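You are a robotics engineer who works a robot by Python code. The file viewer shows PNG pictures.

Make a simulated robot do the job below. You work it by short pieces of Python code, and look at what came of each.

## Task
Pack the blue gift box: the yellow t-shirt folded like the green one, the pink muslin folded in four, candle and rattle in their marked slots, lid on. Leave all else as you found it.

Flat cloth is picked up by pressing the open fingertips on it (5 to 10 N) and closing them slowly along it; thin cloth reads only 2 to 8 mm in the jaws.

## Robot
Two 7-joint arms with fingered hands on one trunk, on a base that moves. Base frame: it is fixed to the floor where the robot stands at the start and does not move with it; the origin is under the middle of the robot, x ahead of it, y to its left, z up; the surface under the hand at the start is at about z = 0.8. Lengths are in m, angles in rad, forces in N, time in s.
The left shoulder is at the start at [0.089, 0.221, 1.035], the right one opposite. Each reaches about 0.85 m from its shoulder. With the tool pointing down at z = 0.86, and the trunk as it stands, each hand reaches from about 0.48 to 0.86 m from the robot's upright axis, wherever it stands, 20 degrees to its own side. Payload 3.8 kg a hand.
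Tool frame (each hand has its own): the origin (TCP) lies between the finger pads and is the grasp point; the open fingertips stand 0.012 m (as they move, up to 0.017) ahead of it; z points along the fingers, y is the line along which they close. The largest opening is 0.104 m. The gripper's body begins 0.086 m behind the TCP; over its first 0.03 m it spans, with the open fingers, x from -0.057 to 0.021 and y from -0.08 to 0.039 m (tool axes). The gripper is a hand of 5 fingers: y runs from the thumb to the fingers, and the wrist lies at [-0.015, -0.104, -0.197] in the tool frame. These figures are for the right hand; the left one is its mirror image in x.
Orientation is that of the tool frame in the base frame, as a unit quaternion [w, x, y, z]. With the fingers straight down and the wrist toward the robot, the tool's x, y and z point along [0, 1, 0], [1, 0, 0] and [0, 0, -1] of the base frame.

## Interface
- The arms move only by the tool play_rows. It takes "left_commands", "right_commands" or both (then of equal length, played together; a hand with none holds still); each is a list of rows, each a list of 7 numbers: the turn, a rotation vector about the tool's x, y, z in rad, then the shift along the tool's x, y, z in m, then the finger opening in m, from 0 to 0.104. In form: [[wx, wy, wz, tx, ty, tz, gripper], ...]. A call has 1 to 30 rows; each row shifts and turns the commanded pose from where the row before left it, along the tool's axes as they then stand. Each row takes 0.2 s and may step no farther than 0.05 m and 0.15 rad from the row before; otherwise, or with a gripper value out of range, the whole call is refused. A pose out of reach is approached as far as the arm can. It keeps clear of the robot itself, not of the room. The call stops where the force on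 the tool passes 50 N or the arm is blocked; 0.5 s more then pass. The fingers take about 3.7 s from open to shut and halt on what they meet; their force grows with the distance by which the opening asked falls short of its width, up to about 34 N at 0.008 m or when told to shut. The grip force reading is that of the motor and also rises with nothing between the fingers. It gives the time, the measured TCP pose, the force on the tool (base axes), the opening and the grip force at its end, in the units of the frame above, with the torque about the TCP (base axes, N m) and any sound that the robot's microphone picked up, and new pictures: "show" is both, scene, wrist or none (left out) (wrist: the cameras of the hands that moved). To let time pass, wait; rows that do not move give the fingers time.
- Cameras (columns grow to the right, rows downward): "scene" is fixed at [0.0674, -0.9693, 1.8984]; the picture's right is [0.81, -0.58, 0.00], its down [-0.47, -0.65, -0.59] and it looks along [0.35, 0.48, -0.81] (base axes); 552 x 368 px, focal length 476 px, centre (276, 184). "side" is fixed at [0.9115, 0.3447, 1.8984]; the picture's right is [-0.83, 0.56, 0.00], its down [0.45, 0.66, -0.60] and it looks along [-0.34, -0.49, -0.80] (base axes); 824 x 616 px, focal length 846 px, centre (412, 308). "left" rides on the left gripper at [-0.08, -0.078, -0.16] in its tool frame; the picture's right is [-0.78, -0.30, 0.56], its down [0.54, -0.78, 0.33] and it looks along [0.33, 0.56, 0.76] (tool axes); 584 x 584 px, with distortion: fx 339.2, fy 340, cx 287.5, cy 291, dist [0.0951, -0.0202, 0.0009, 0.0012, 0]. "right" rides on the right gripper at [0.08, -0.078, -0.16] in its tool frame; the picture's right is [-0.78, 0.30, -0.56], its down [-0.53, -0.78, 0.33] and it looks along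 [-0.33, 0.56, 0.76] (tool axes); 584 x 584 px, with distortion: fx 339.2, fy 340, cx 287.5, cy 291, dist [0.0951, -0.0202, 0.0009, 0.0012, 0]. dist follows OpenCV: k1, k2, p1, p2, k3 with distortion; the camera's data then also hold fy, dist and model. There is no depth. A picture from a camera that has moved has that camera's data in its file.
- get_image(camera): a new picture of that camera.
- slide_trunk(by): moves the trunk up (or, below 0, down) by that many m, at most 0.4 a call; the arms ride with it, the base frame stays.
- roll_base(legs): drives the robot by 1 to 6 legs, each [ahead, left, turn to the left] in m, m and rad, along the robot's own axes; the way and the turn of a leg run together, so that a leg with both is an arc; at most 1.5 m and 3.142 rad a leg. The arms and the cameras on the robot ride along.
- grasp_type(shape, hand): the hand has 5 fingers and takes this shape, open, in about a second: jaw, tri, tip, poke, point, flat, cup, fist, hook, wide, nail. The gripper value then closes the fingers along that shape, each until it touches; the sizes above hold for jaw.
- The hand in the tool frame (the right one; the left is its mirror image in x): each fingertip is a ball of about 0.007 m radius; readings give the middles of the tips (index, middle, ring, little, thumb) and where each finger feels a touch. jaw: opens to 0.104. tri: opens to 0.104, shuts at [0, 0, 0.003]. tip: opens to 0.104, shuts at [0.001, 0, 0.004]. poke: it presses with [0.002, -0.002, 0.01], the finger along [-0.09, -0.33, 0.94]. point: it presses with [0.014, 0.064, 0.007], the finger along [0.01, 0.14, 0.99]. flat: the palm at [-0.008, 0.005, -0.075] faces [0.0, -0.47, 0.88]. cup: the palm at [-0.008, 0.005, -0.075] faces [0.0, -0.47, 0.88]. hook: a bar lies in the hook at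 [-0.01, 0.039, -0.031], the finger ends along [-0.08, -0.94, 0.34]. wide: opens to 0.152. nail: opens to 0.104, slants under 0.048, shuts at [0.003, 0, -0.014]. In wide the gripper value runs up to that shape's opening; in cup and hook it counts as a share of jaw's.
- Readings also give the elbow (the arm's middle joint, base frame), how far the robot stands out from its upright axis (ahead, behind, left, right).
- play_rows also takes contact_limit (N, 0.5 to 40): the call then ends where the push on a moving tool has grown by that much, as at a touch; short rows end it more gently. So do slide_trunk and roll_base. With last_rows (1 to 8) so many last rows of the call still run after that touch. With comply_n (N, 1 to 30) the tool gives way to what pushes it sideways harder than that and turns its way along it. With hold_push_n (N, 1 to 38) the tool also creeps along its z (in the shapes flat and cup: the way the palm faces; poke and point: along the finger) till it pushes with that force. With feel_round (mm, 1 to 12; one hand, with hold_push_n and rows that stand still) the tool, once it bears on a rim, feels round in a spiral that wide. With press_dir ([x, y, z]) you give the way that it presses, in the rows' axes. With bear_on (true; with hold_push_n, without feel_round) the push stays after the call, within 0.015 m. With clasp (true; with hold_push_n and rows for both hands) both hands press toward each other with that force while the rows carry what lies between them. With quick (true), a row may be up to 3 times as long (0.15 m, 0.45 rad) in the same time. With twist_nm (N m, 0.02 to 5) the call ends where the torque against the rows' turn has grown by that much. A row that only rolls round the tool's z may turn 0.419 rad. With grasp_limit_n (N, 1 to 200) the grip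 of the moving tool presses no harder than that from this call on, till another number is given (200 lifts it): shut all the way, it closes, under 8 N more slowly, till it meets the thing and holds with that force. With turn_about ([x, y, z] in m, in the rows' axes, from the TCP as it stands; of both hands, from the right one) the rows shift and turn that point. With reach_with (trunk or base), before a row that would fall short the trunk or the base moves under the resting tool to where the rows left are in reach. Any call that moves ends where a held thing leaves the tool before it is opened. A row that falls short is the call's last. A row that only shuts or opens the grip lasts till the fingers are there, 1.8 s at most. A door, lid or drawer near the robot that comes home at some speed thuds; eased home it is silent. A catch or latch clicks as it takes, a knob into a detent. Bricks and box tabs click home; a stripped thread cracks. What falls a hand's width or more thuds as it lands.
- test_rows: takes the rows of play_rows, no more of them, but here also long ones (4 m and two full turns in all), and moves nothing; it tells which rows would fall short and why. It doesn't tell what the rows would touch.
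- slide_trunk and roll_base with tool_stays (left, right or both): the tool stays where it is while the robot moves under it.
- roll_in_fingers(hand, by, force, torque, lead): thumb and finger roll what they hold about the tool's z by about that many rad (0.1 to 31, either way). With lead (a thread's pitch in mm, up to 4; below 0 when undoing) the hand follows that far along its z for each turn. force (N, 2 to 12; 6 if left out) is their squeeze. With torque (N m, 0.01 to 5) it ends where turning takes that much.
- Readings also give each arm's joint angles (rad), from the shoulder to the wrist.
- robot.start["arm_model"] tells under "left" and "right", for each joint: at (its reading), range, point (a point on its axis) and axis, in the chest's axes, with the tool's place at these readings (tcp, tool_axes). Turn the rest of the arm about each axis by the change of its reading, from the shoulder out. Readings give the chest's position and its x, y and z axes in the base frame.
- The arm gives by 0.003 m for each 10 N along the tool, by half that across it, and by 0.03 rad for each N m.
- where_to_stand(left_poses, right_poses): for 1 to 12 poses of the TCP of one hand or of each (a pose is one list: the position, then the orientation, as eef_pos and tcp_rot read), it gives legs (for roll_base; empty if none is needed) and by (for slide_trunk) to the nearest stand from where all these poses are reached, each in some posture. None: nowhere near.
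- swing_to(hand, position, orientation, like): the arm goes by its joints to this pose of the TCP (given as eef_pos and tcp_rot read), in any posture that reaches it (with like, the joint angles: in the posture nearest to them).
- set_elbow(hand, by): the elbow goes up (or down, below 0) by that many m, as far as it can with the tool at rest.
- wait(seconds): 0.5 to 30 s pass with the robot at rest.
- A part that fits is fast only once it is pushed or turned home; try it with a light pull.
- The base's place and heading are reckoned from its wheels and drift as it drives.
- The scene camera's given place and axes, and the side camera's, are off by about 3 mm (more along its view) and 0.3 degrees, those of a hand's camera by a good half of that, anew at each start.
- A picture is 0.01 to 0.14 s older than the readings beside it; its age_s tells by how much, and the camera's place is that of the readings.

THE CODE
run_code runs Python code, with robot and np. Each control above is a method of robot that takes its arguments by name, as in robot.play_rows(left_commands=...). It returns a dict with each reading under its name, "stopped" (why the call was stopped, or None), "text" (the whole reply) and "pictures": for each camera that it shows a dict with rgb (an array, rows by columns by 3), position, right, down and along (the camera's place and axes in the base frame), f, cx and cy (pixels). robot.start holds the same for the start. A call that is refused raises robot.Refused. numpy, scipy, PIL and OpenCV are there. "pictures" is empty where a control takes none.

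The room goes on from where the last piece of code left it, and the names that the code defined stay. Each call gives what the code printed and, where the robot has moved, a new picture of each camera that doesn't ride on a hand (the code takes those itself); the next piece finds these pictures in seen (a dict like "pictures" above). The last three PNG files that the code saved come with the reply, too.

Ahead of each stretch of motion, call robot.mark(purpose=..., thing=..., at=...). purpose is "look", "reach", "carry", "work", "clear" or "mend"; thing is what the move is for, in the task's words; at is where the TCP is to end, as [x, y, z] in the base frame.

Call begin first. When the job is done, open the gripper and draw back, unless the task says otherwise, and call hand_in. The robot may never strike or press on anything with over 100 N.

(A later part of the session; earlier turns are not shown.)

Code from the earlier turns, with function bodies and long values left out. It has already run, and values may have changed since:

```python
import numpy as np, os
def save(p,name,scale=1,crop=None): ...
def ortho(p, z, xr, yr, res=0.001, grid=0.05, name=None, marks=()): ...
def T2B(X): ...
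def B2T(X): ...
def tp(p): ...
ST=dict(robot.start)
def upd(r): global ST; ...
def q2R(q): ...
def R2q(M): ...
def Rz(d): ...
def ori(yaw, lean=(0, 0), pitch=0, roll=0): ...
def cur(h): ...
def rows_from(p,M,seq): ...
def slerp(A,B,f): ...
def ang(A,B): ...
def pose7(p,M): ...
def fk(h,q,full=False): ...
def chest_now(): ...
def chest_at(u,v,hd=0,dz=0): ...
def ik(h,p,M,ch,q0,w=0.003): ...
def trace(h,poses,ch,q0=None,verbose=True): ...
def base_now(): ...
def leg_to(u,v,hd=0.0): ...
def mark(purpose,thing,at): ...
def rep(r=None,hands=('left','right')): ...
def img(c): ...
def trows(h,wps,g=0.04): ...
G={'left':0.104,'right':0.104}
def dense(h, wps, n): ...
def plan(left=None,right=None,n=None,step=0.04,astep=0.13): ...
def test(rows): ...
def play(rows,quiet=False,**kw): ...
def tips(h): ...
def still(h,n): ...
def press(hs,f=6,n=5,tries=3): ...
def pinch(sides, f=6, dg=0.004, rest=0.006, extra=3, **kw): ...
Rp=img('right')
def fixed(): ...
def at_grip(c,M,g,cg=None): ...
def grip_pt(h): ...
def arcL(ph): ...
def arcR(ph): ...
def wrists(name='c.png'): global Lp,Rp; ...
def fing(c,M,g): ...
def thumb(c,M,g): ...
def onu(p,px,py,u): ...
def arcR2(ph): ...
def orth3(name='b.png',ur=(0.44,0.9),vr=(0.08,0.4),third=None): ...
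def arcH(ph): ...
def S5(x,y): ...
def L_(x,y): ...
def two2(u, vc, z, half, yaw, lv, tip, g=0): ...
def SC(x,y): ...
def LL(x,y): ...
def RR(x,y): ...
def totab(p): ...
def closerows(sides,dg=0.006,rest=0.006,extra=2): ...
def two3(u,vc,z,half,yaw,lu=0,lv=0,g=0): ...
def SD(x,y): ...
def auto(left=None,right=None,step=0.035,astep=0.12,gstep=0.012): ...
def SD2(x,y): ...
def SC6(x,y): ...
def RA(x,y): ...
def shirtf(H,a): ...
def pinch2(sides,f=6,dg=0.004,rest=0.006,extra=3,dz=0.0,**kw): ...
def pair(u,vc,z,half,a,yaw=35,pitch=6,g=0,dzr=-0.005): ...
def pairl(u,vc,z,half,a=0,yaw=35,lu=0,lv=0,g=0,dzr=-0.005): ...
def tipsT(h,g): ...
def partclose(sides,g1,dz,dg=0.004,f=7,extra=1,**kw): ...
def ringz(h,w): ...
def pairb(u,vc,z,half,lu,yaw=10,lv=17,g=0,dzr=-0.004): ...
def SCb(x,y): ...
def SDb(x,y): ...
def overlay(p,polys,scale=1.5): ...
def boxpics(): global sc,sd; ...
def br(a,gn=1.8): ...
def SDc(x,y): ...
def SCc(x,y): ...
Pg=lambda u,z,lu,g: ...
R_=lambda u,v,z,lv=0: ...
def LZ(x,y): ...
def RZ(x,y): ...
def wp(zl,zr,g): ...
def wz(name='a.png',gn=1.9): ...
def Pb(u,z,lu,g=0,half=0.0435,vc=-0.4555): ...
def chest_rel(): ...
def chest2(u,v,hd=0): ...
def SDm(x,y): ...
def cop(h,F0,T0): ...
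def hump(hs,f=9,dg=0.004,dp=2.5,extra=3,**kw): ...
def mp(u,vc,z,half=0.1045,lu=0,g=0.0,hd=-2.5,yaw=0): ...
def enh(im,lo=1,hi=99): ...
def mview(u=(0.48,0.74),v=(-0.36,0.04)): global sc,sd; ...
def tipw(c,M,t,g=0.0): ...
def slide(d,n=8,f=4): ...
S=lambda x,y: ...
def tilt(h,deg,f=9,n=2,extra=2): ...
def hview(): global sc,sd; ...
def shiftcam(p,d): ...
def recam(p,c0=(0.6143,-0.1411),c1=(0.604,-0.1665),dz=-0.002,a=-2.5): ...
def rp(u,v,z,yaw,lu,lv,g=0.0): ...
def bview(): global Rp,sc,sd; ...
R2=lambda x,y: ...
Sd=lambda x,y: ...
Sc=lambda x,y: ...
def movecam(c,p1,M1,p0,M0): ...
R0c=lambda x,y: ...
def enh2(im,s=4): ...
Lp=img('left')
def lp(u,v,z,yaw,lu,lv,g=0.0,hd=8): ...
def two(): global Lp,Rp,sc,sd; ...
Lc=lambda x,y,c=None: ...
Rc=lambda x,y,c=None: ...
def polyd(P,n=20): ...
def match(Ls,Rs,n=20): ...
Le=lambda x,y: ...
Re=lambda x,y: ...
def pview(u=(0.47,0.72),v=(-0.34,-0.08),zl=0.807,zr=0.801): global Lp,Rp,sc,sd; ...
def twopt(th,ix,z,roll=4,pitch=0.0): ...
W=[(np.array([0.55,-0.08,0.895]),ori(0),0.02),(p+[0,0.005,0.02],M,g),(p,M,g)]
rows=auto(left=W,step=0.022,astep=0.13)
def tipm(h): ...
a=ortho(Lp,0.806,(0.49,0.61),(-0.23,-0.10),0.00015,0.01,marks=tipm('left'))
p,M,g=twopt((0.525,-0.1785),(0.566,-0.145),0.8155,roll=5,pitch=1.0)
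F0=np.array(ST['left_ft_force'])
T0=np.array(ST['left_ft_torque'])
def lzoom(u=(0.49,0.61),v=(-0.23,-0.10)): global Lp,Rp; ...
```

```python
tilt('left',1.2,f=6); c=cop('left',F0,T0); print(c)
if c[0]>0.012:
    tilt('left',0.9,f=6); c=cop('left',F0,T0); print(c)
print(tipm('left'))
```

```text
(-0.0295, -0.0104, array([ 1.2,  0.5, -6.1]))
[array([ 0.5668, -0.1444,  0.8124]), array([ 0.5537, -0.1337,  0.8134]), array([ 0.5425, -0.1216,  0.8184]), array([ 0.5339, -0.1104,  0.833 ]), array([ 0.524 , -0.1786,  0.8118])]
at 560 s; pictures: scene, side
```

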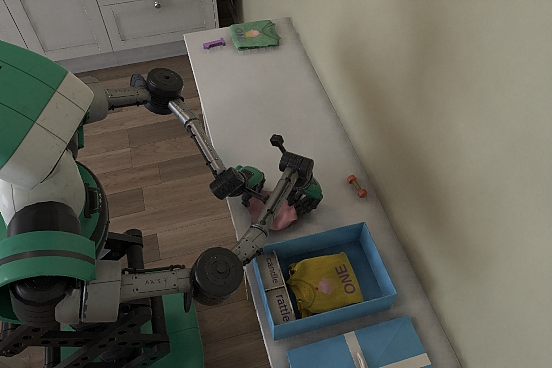

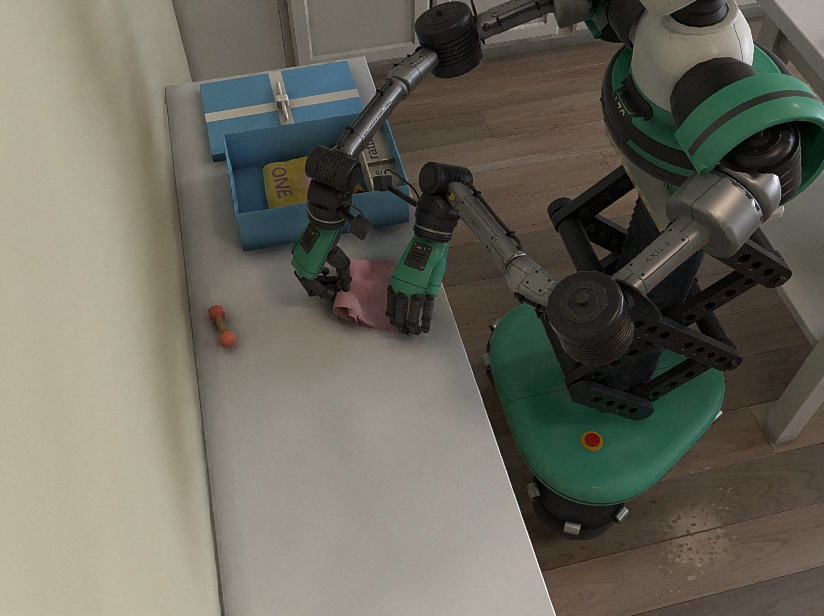

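```python
p0,M0=cur('left'); zt=(p0+M0@np.array([0,-0.0255,0.0035]))[2]
ws=[]; N=10
for i in range(1,N+1):
    s=i/N
    th=np.array([0.5245,-0.178])*(1-s)+np.array([0.535,-0.146])*s
    p,M,g=twopt(th,(0.566,-0.145),zt,roll=5,pitch=1.55+0.8*s)
    ws.append((p,M,g,s))
rows={'left_commands':dense('left',ws,N)+[[0,0,0,0,0,0,ws[-1][2]]]}
print(np.round(rows['left_commands'],4))
r=play(rows,hold_push_n=7)
print(cop('left',F0,T0)); print(tipm('left'))
pview(); lzoom()
```

```text
[[ 0.0025  0.0023  0.0404  0.0007  0.0015  0.0003  0.0351]
 [-0.0044 -0.001   0.0346  0.0008  0.0015  0.0001  0.0324]
 [-0.0048 -0.0012  0.0389  0.0009  0.0015  0.0001  0.0298]
 [-0.0052 -0.0014  0.0439  0.0009  0.0015  0.0001  0.0273]
 [-0.0057 -0.0017  0.0497  0.001   0.0015  0.0001  0.0249]
 [-0.0063 -0.002   0.0563  0.001   0.0014  0.0002  0.0226]
 [-0.007  -0.0023  0.0638  0.0011  0.0014  0.0002  0.0205]
 [-0.0077 -0.0027  0.0721  0.0012  0.0013  0.0002  0.0187]
 [-0.0085 -0.0032  0.081   0.0013  0.0013  0.0002  0.0171]
 [-0.0093 -0.0037  0.0902  0.0014  0.0012  0.0002  0.0157]
 [ 0.      0.      0.      0.      0.      0.      0.0157]]
left p [ 0.5501 -0.1436  0.8144] z [ 0.03  0.1  -0.99] y [0.98 0.21 0.05] F [ 0.4 -1.3  5.6] open 0.0125 gf 1.9 q [ 1.36  0.75 -1.64  2.04  0.5  -1.54  1.63] elb [0.35 0.14 1.07]
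  > t: 563.0
  > left_touch: [-, -, -, -, [-0.0041, -0.0112, 0.0104]]
  > left joints allow a turn about the tool's z of: [3.316, -1.571]
(0.0085, -0.0097, array([-0.3,  0.5, -6. ]))
[array([ 0.5615, -0.1459,  0.8112]), array([ 0.5603, -0.1306,  0.8131]), array([ 0.5536, -0.1149,  0.818 ]), array([ 0.5505, -0.1   ,  0.8305]), array([ 0.5406, -0.1461,  0.8126])]
at 563 s; pictures: scene, side, c.png, b.png, a.png
```

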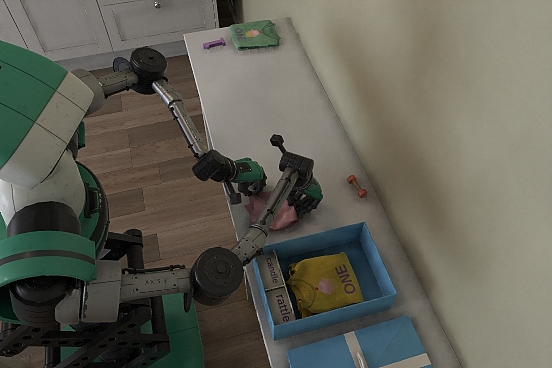

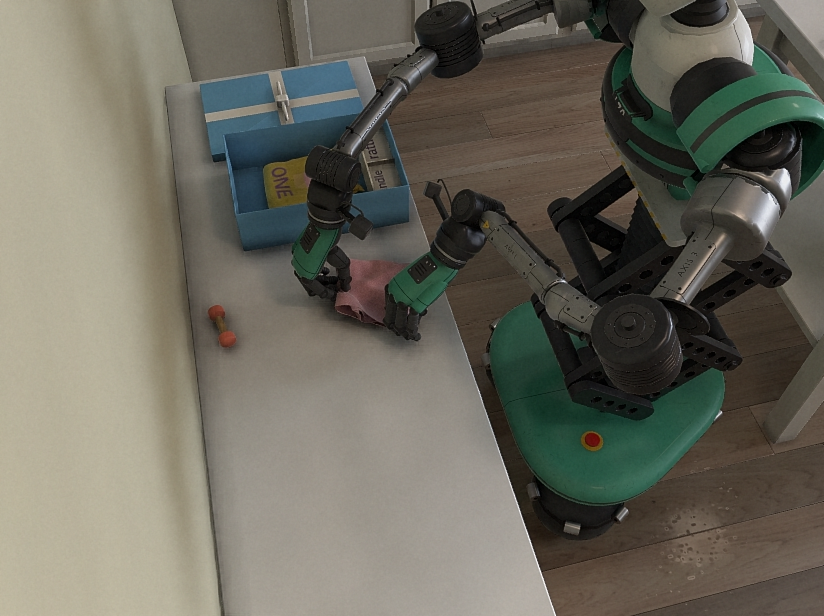

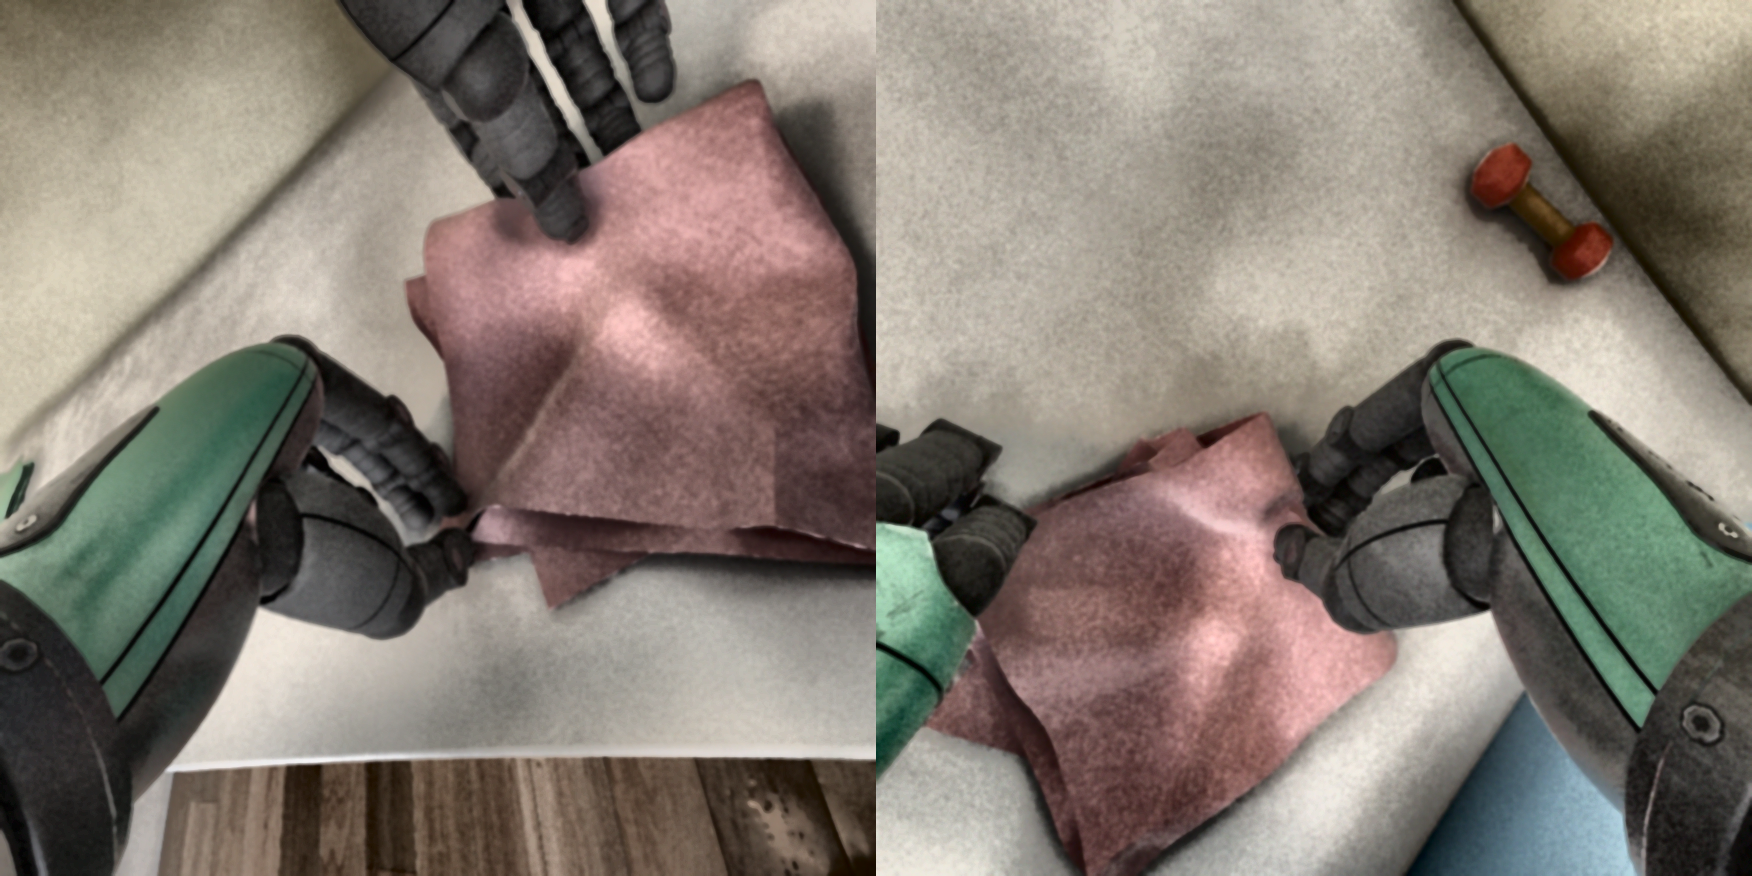

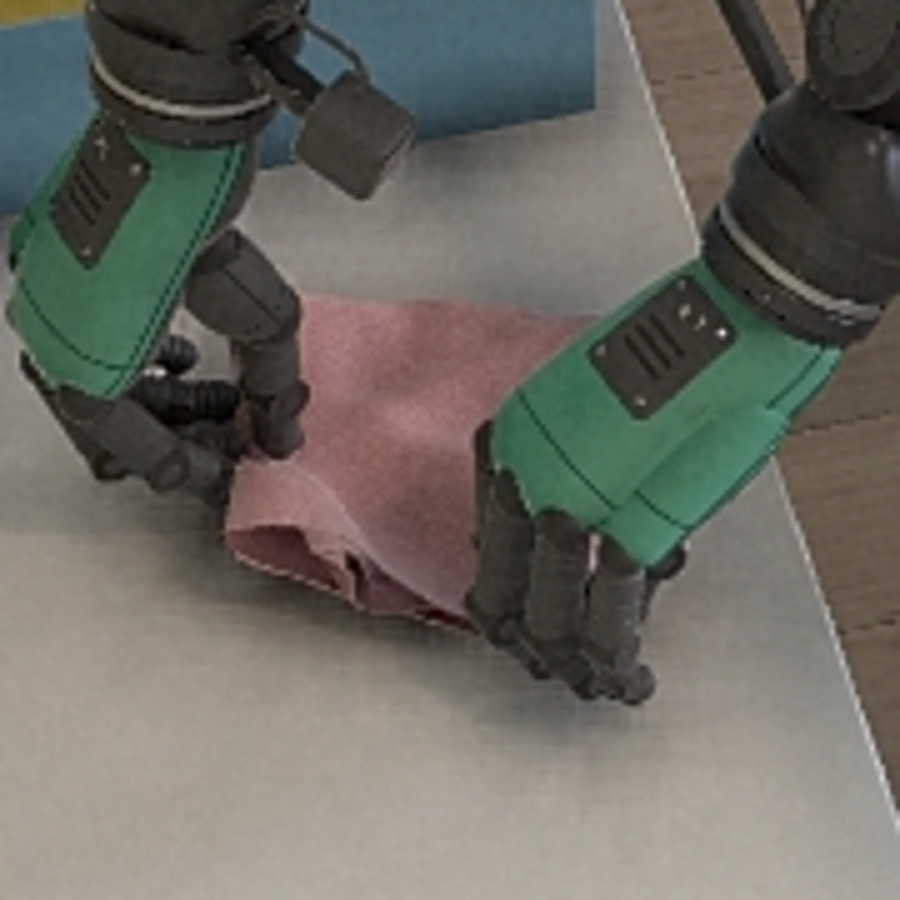

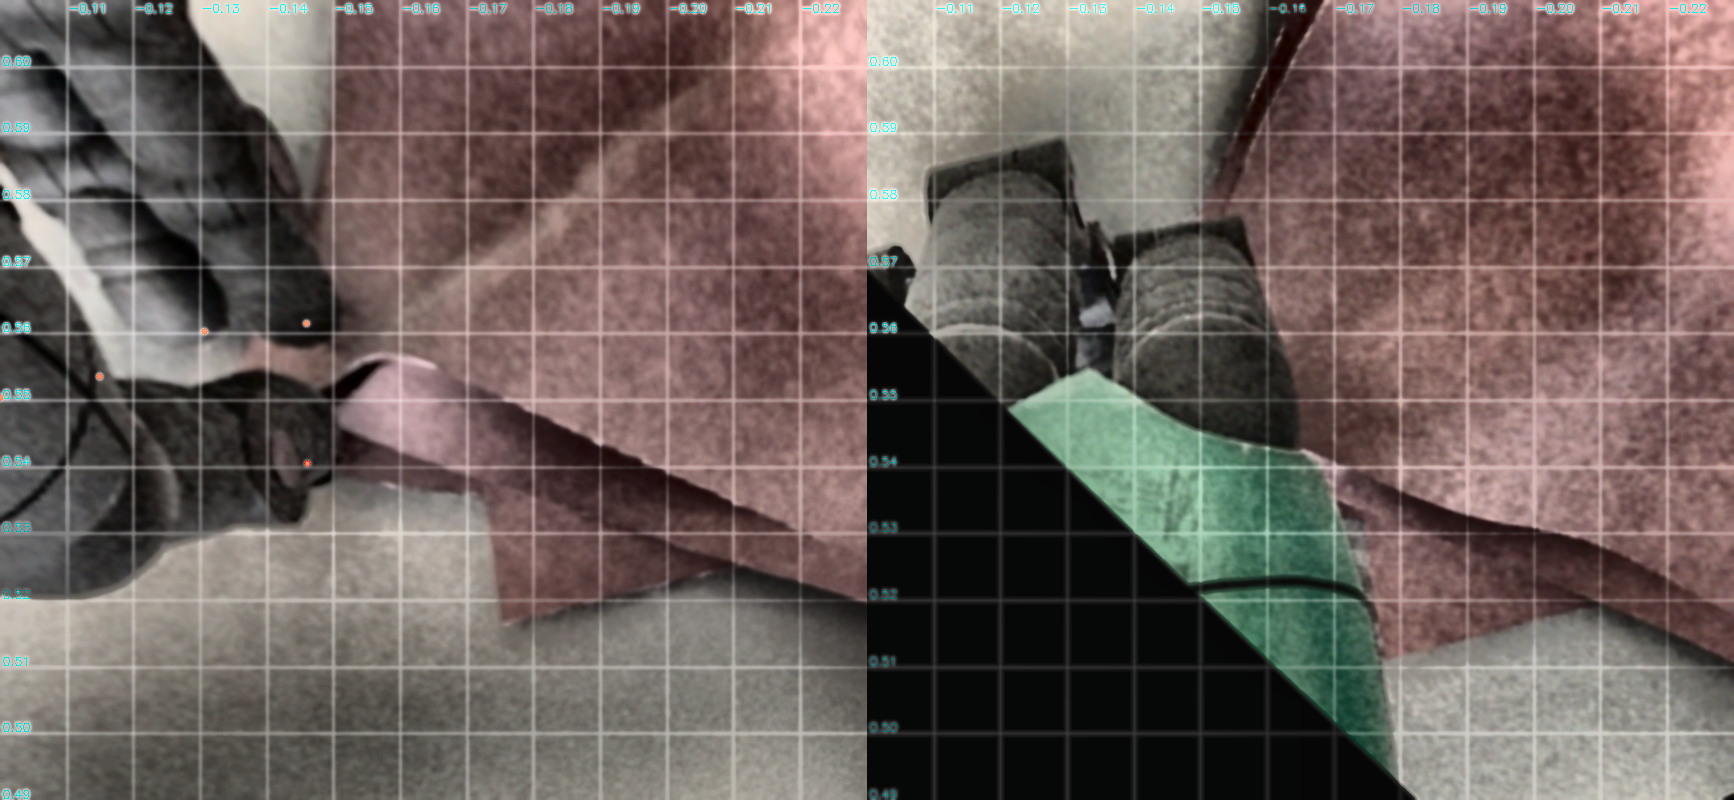

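```python
print(ST['left_fingertips'])
pl,Ml=cur('left')
p,M,g=twopt((0.5245,-0.180),(0.566,-0.146),0.8145,roll=5,pitch=2.3)
W=[(pl+[0,0,0.004],Ml,0.022),(pl+[-0.002,-0.002,0.016],Ml,0.028),(p+[0,0,0.012],M,g),(p,M,g)]
r=play(auto(left=W,step=0.012,astep=0.13,gstep=0.006),quiet=True)
F0=np.array(ST['left_ft_force']); T0=np.array(ST['left_ft_torque'])
press(['left'],f=6,n=4)
print(cop('left',F0,T0)); print(tipm('left'))
lzoom()
```

```text
[[-0.005, 0.0105, 0.0033], [0.0103, 0.0127, 0.003], [0.0275, 0.0097, -0.0005], [0.0438, 0.0105, -0.0115], [-0.0005, -0.0098, 0.0012]]
left p [ 0.5426 -0.1603  0.8156] z [-0.04  0.08 -1.  ] y [0.7  0.71 0.03] F [ 0.2 -0.3  6.3] open 0.0386 gf 0.0 q [ 1.34  0.5  -1.58  1.81  0.69 -1.91  2.08] elb [0.38 0.08 1.05]
(-0.0129, -0.0074, array([ 0.5,  0.6, -6.4]))
[array([ 0.5652, -0.1456,  0.8117]), array([ 0.5525, -0.1339,  0.814 ]), array([ 0.5425, -0.1214,  0.8187]), array([ 0.5332, -0.1099,  0.8329]), array([ 0.5236, -0.1787,  0.8113])]
at 566 s; pictures: scene, side, a.png
```

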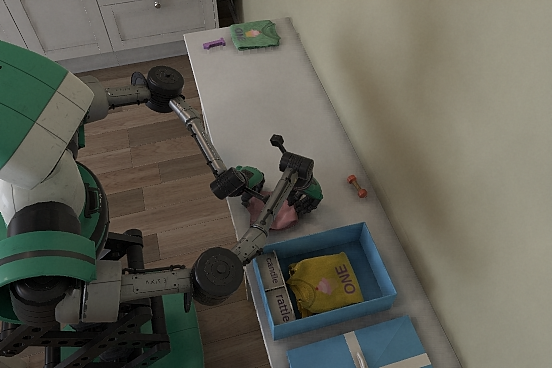

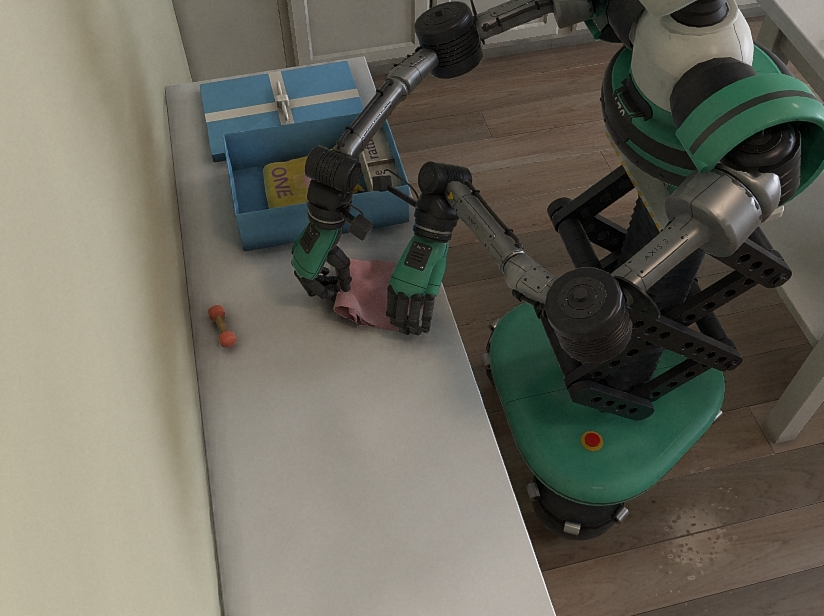

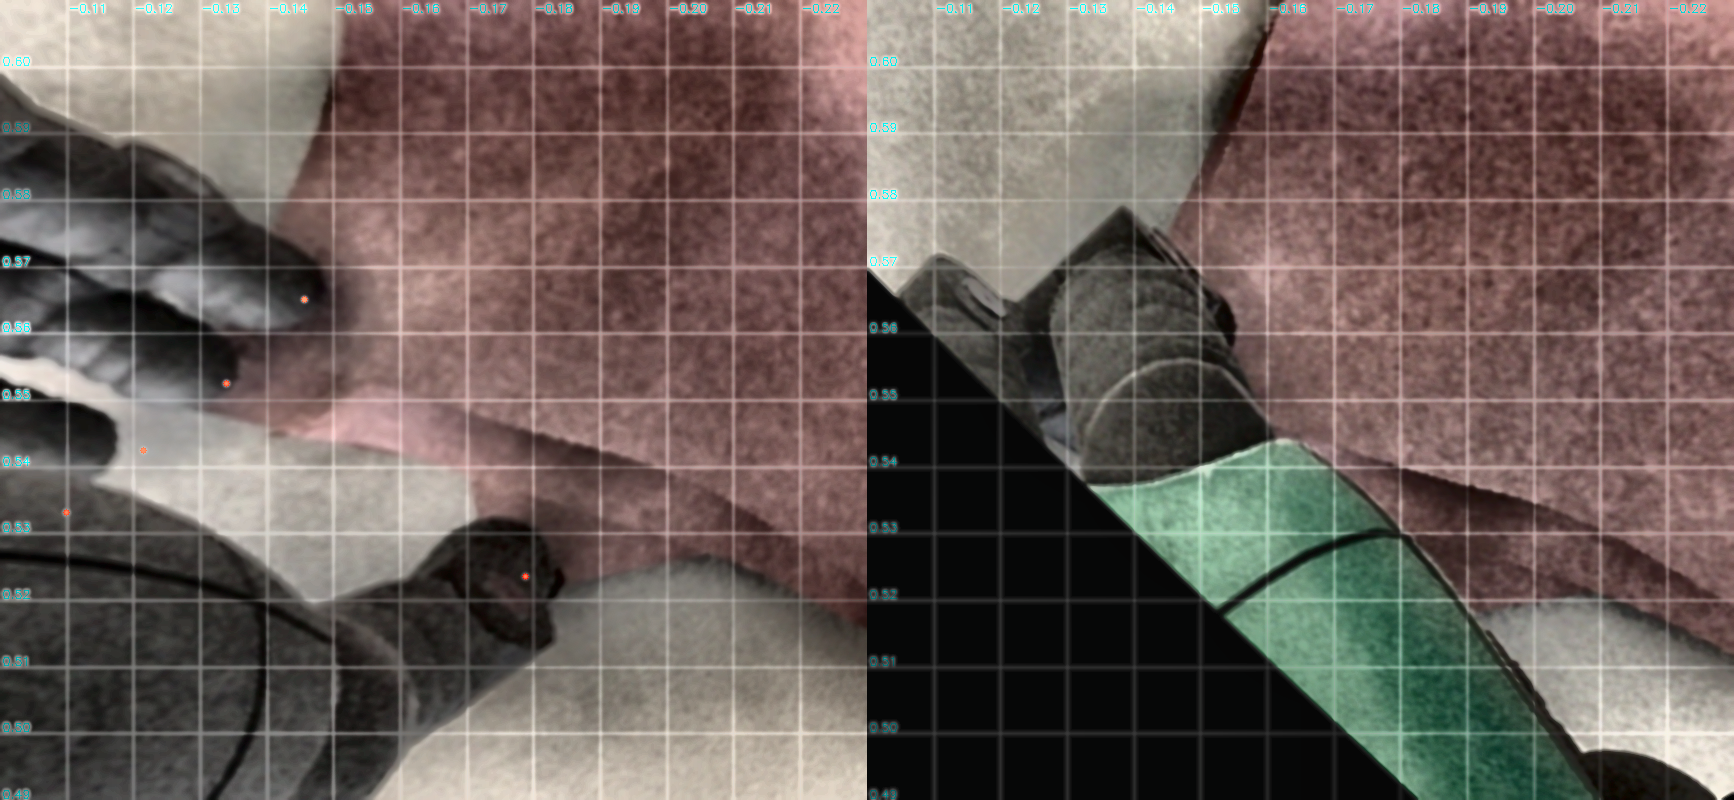

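```python
def sweep(th0,th1,ix,pit0,pit1,N=4,f=7):
    p0,M0=cur('left'); zt=(p0+M0@np.array([0,-G['left']/2-0.007,0.0035]))[2]; ws=[]
    for i in range(1,N+1):
        s=i/N; p,M,g=twopt(np.array(th0)*(1-s)+np.array(th1)*s,ix,zt,roll=5,pitch=pit0+(pit1-pit0)*s); ws.append((p,M,g,s))
    r=play({'left_commands':dense('left',ws,N)+[[0,0,0,0,0,0,ws[-1][2]]]},hold_push_n=f)
    print(cop('left',F0,T0)); print(tipm('left'))
sweep((0.5245,-0.180),(0.531,-0.170),(0.566,-0.146),2.3,3.2)
lzoom()
```

```text
left p [ 0.5473 -0.1561  0.8143] z [-0.02  0.11 -0.99] y [0.74 0.67 0.06] F [ 0.3 -0.6  7.9] open 0.0188 gf 1.0 q [ 1.35  0.51 -1.61  1.83  0.65 -1.89  2.04] elb [0.38 0.08 1.06]
  > t: 567.8
  > left joints allow a turn about the tool's z of: [3.665, -1.047]
(0.0064, -0.009, array([ 0.4,  0.8, -8. ]))
[array([ 0.5616, -0.1509,  0.8114]), array([ 0.5524, -0.1371,  0.8134]), array([ 0.5376, -0.1273,  0.8176]), array([ 0.5299, -0.117 ,  0.8322]), array([ 0.5417, -0.163 ,  0.8127])]
at 568 s; pictures: scene, side, a.png
```

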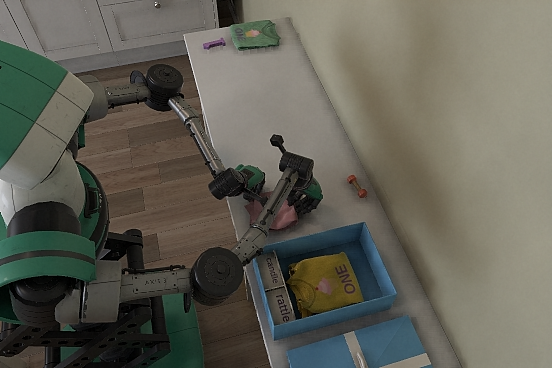

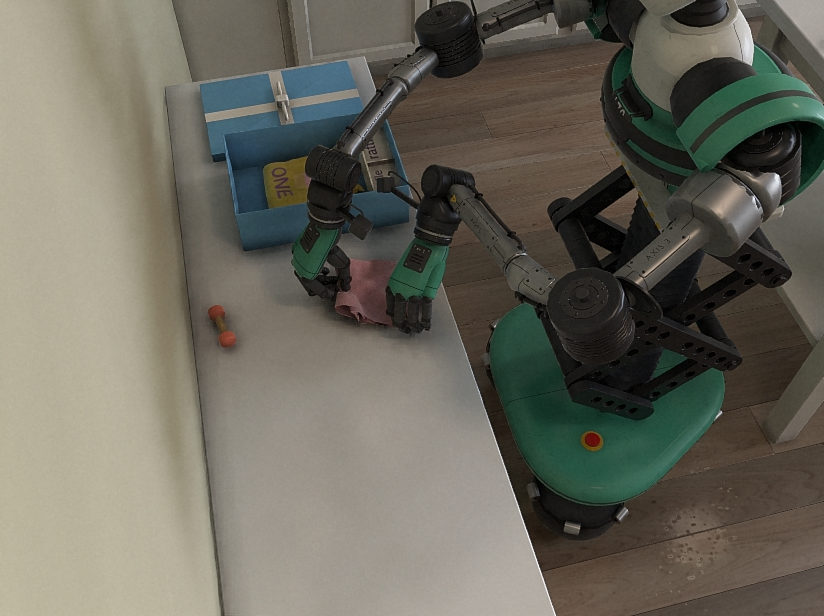

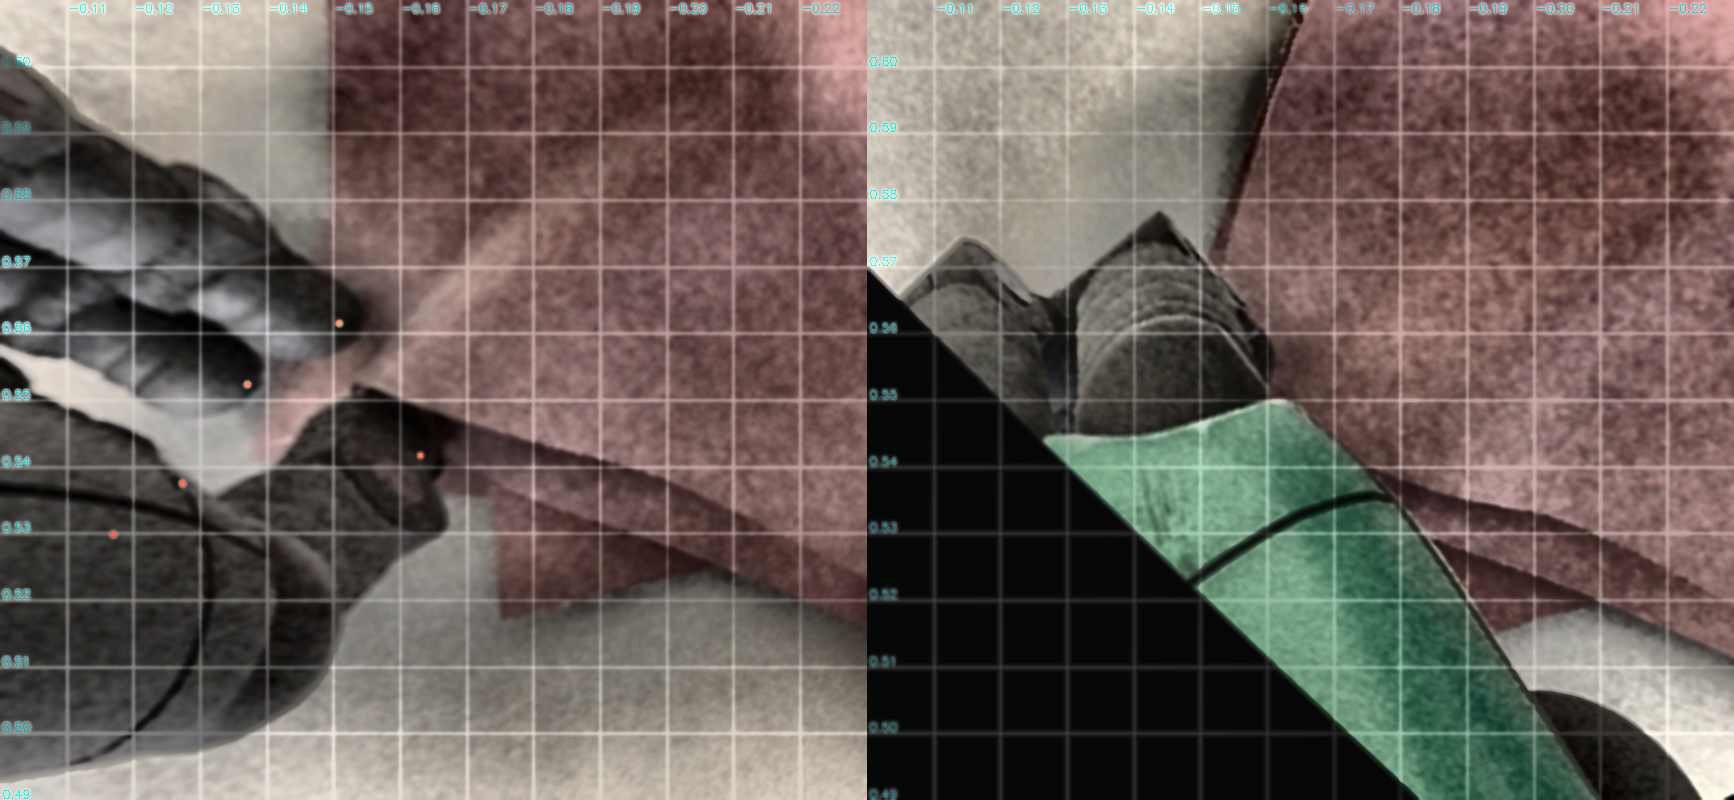

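```python
pl,Ml=cur('left')
TH0=(0.5185,-0.1745); IX=(0.563,-0.147)
p,M,g=twopt(TH0,IX,0.8145,roll=3,pitch=2.3)
W=[(pl+[0,0,0.005],Ml,0.028),(pl+[-0.003,-0.001,0.016],Ml,0.034),(p+[0,0,0.012],M,g),(p,M,g)]
r=play(auto(left=W,step=0.012,astep=0.13,gstep=0.006),quiet=True)
F0=np.array(ST['left_ft_force']); T0=np.array(ST['left_ft_torque'])
press(['left'],f=6,n=4)
print(cop('left',F0,T0)); print(tipm('left'))
lzoom()
save(enh2(Lp['rgb'][280:460,220:460],6),'b.png',1)
```

```text
left p [ 0.538  -0.1587  0.8158] z [-0.01  0.06 -1.  ] y [0.79 0.61 0.03] F [ 0.4 -0.6  7.5] open 0.0368 gf 0.0 q [ 1.34  0.57 -1.6   1.92  0.62 -1.83  2.01] elb [0.37 0.1  1.06]
(-0.0366, -0.002, array([ 0.4,  0.5, -5.1]))
[array([ 0.5619, -0.1475,  0.8127]), array([ 0.5512, -0.1341,  0.8128]), array([ 0.5414, -0.1208,  0.8181]), array([ 0.5344, -0.1083,  0.8311]), array([ 0.5173, -0.1745,  0.8118])]
at 571 s; pictures: scene, side, a.png, b.png
```

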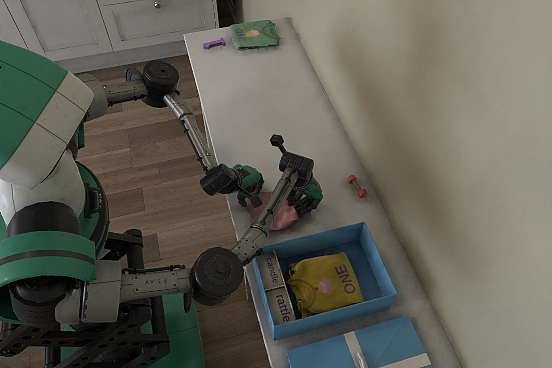

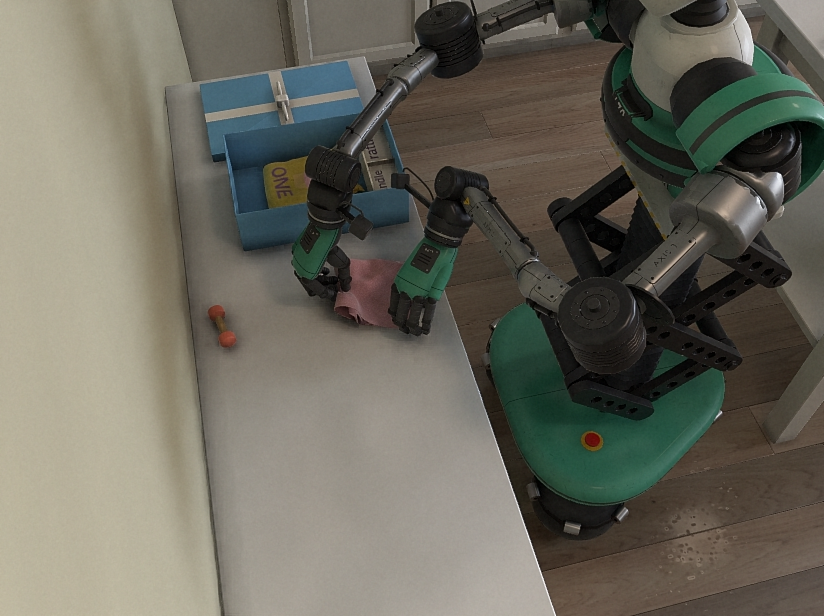

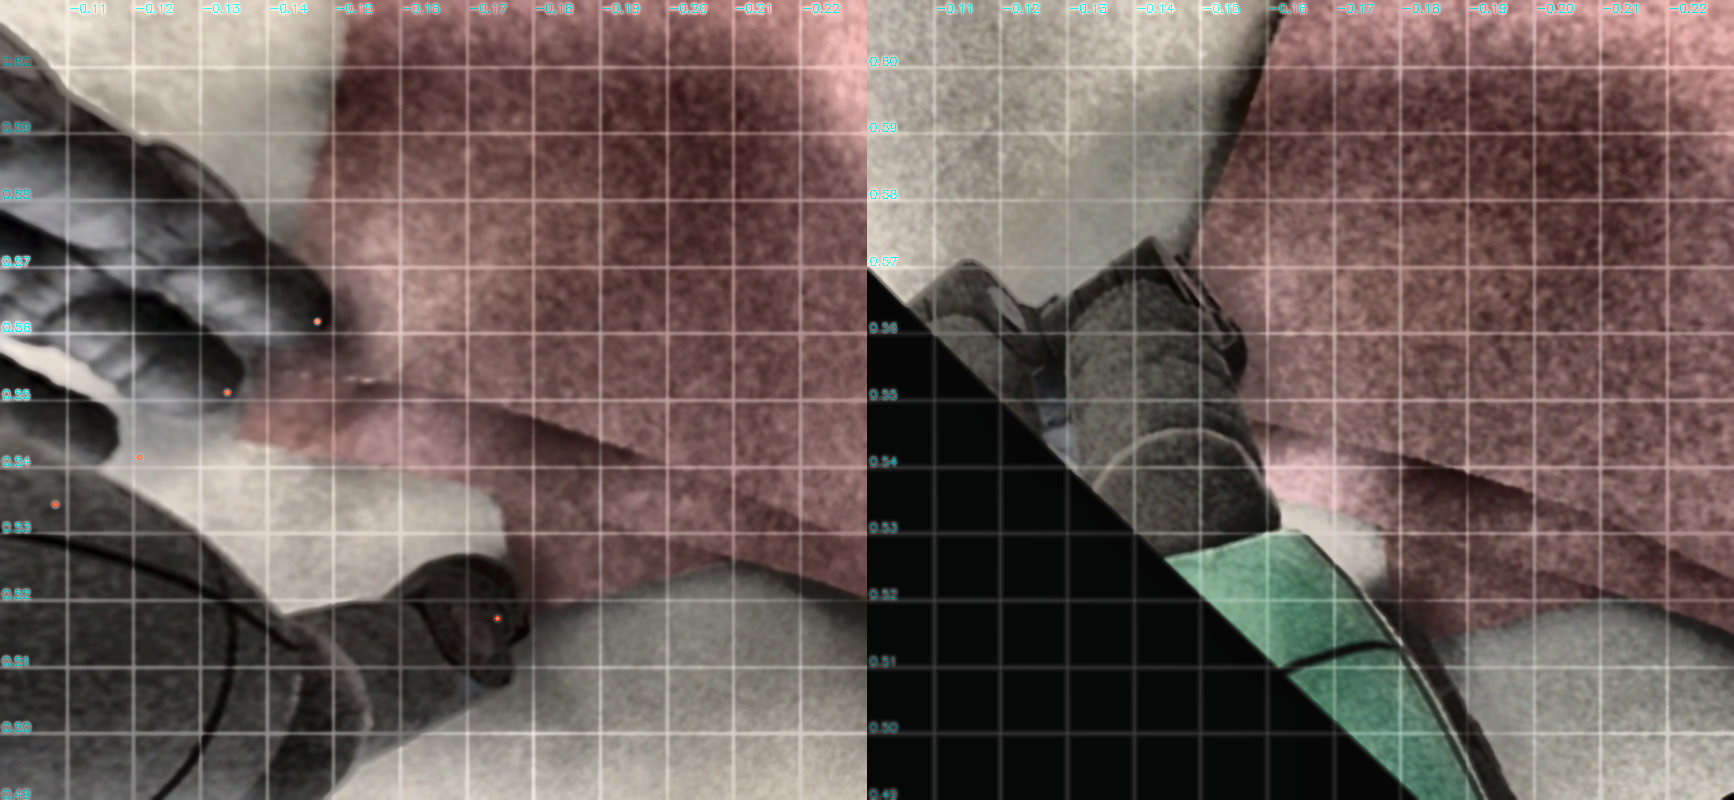

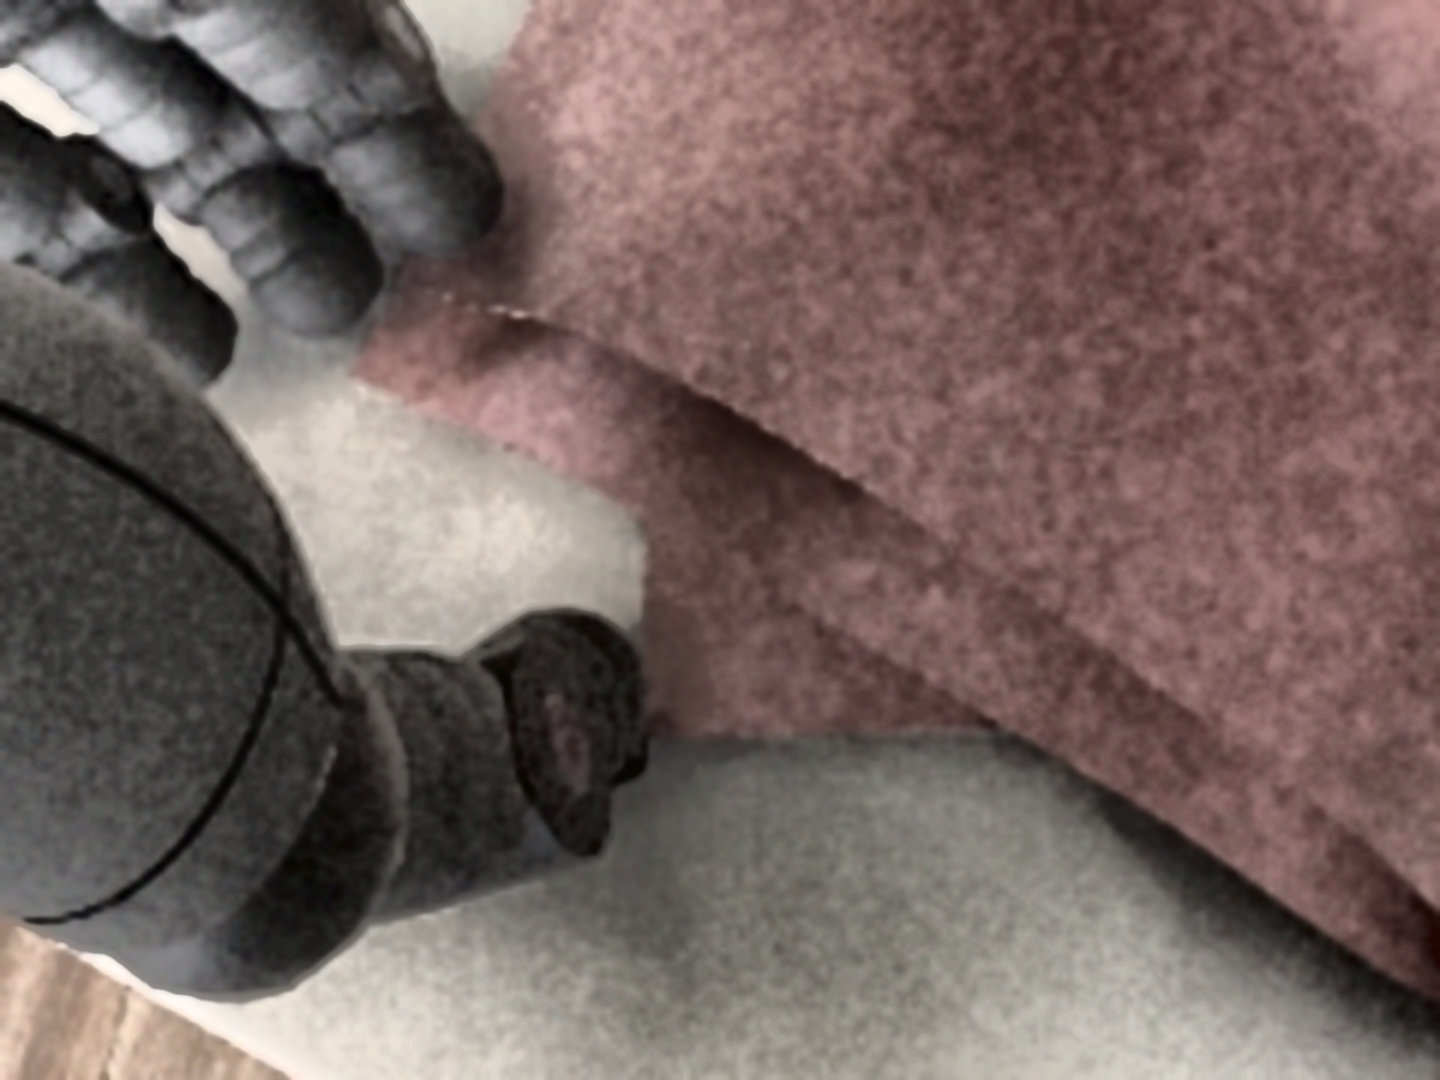

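```python
p0,M0=cur('left'); zt=(p0+M0@np.array([0,-G['left']/2-0.007,0.0035]))[2]; ws=[]; N=8
for i in range(1,N+1):
    s=i/N; ix=np.array(IX)*(1-s)+np.array([0.542,-0.160])*s
    p,M,g=twopt((0.5165,-0.176),ix,zt,roll=3,pitch=1.5+1.2*s); ws.append((p,M,g,s))
r=play({'left_commands':dense('left',ws,N)+[[0,0,0,0,0,0,ws[-1][2]]]},hold_push_n=7)
print(cop('left',F0,T0)); print(tipm('left'))
pview(); lzoom()
```

```text
left p [ 0.5271 -0.1661  0.8132] z [ 0.01  0.07 -1.  ] y [0.73 0.68 0.05] F [ 0.9 -0.4  7.8] open 0.0133 gf 2.2 q [ 1.31  0.52 -1.59  1.9   0.61 -1.92  2.11] elb [0.37 0.08 1.05]
  > t: 573.2
  > left_touch: [-, -, -, -, [-0.0036, -0.0069, 0.0101]]
  > left joints allow a turn about the tool's z of: [3.665, -0.873]
(0.0274, -0.0026, array([ 0.1,  1.1, -5.3]))
[array([ 0.5395, -0.1629,  0.8112]), array([ 0.5297, -0.1491,  0.8115]), array([ 0.5161, -0.138 ,  0.8157]), array([ 0.5078, -0.1266,  0.8283]), array([ 0.5244, -0.1705,  0.8128])]
at 573 s; pictures: scene, side, c.png, b.png, a.png
```

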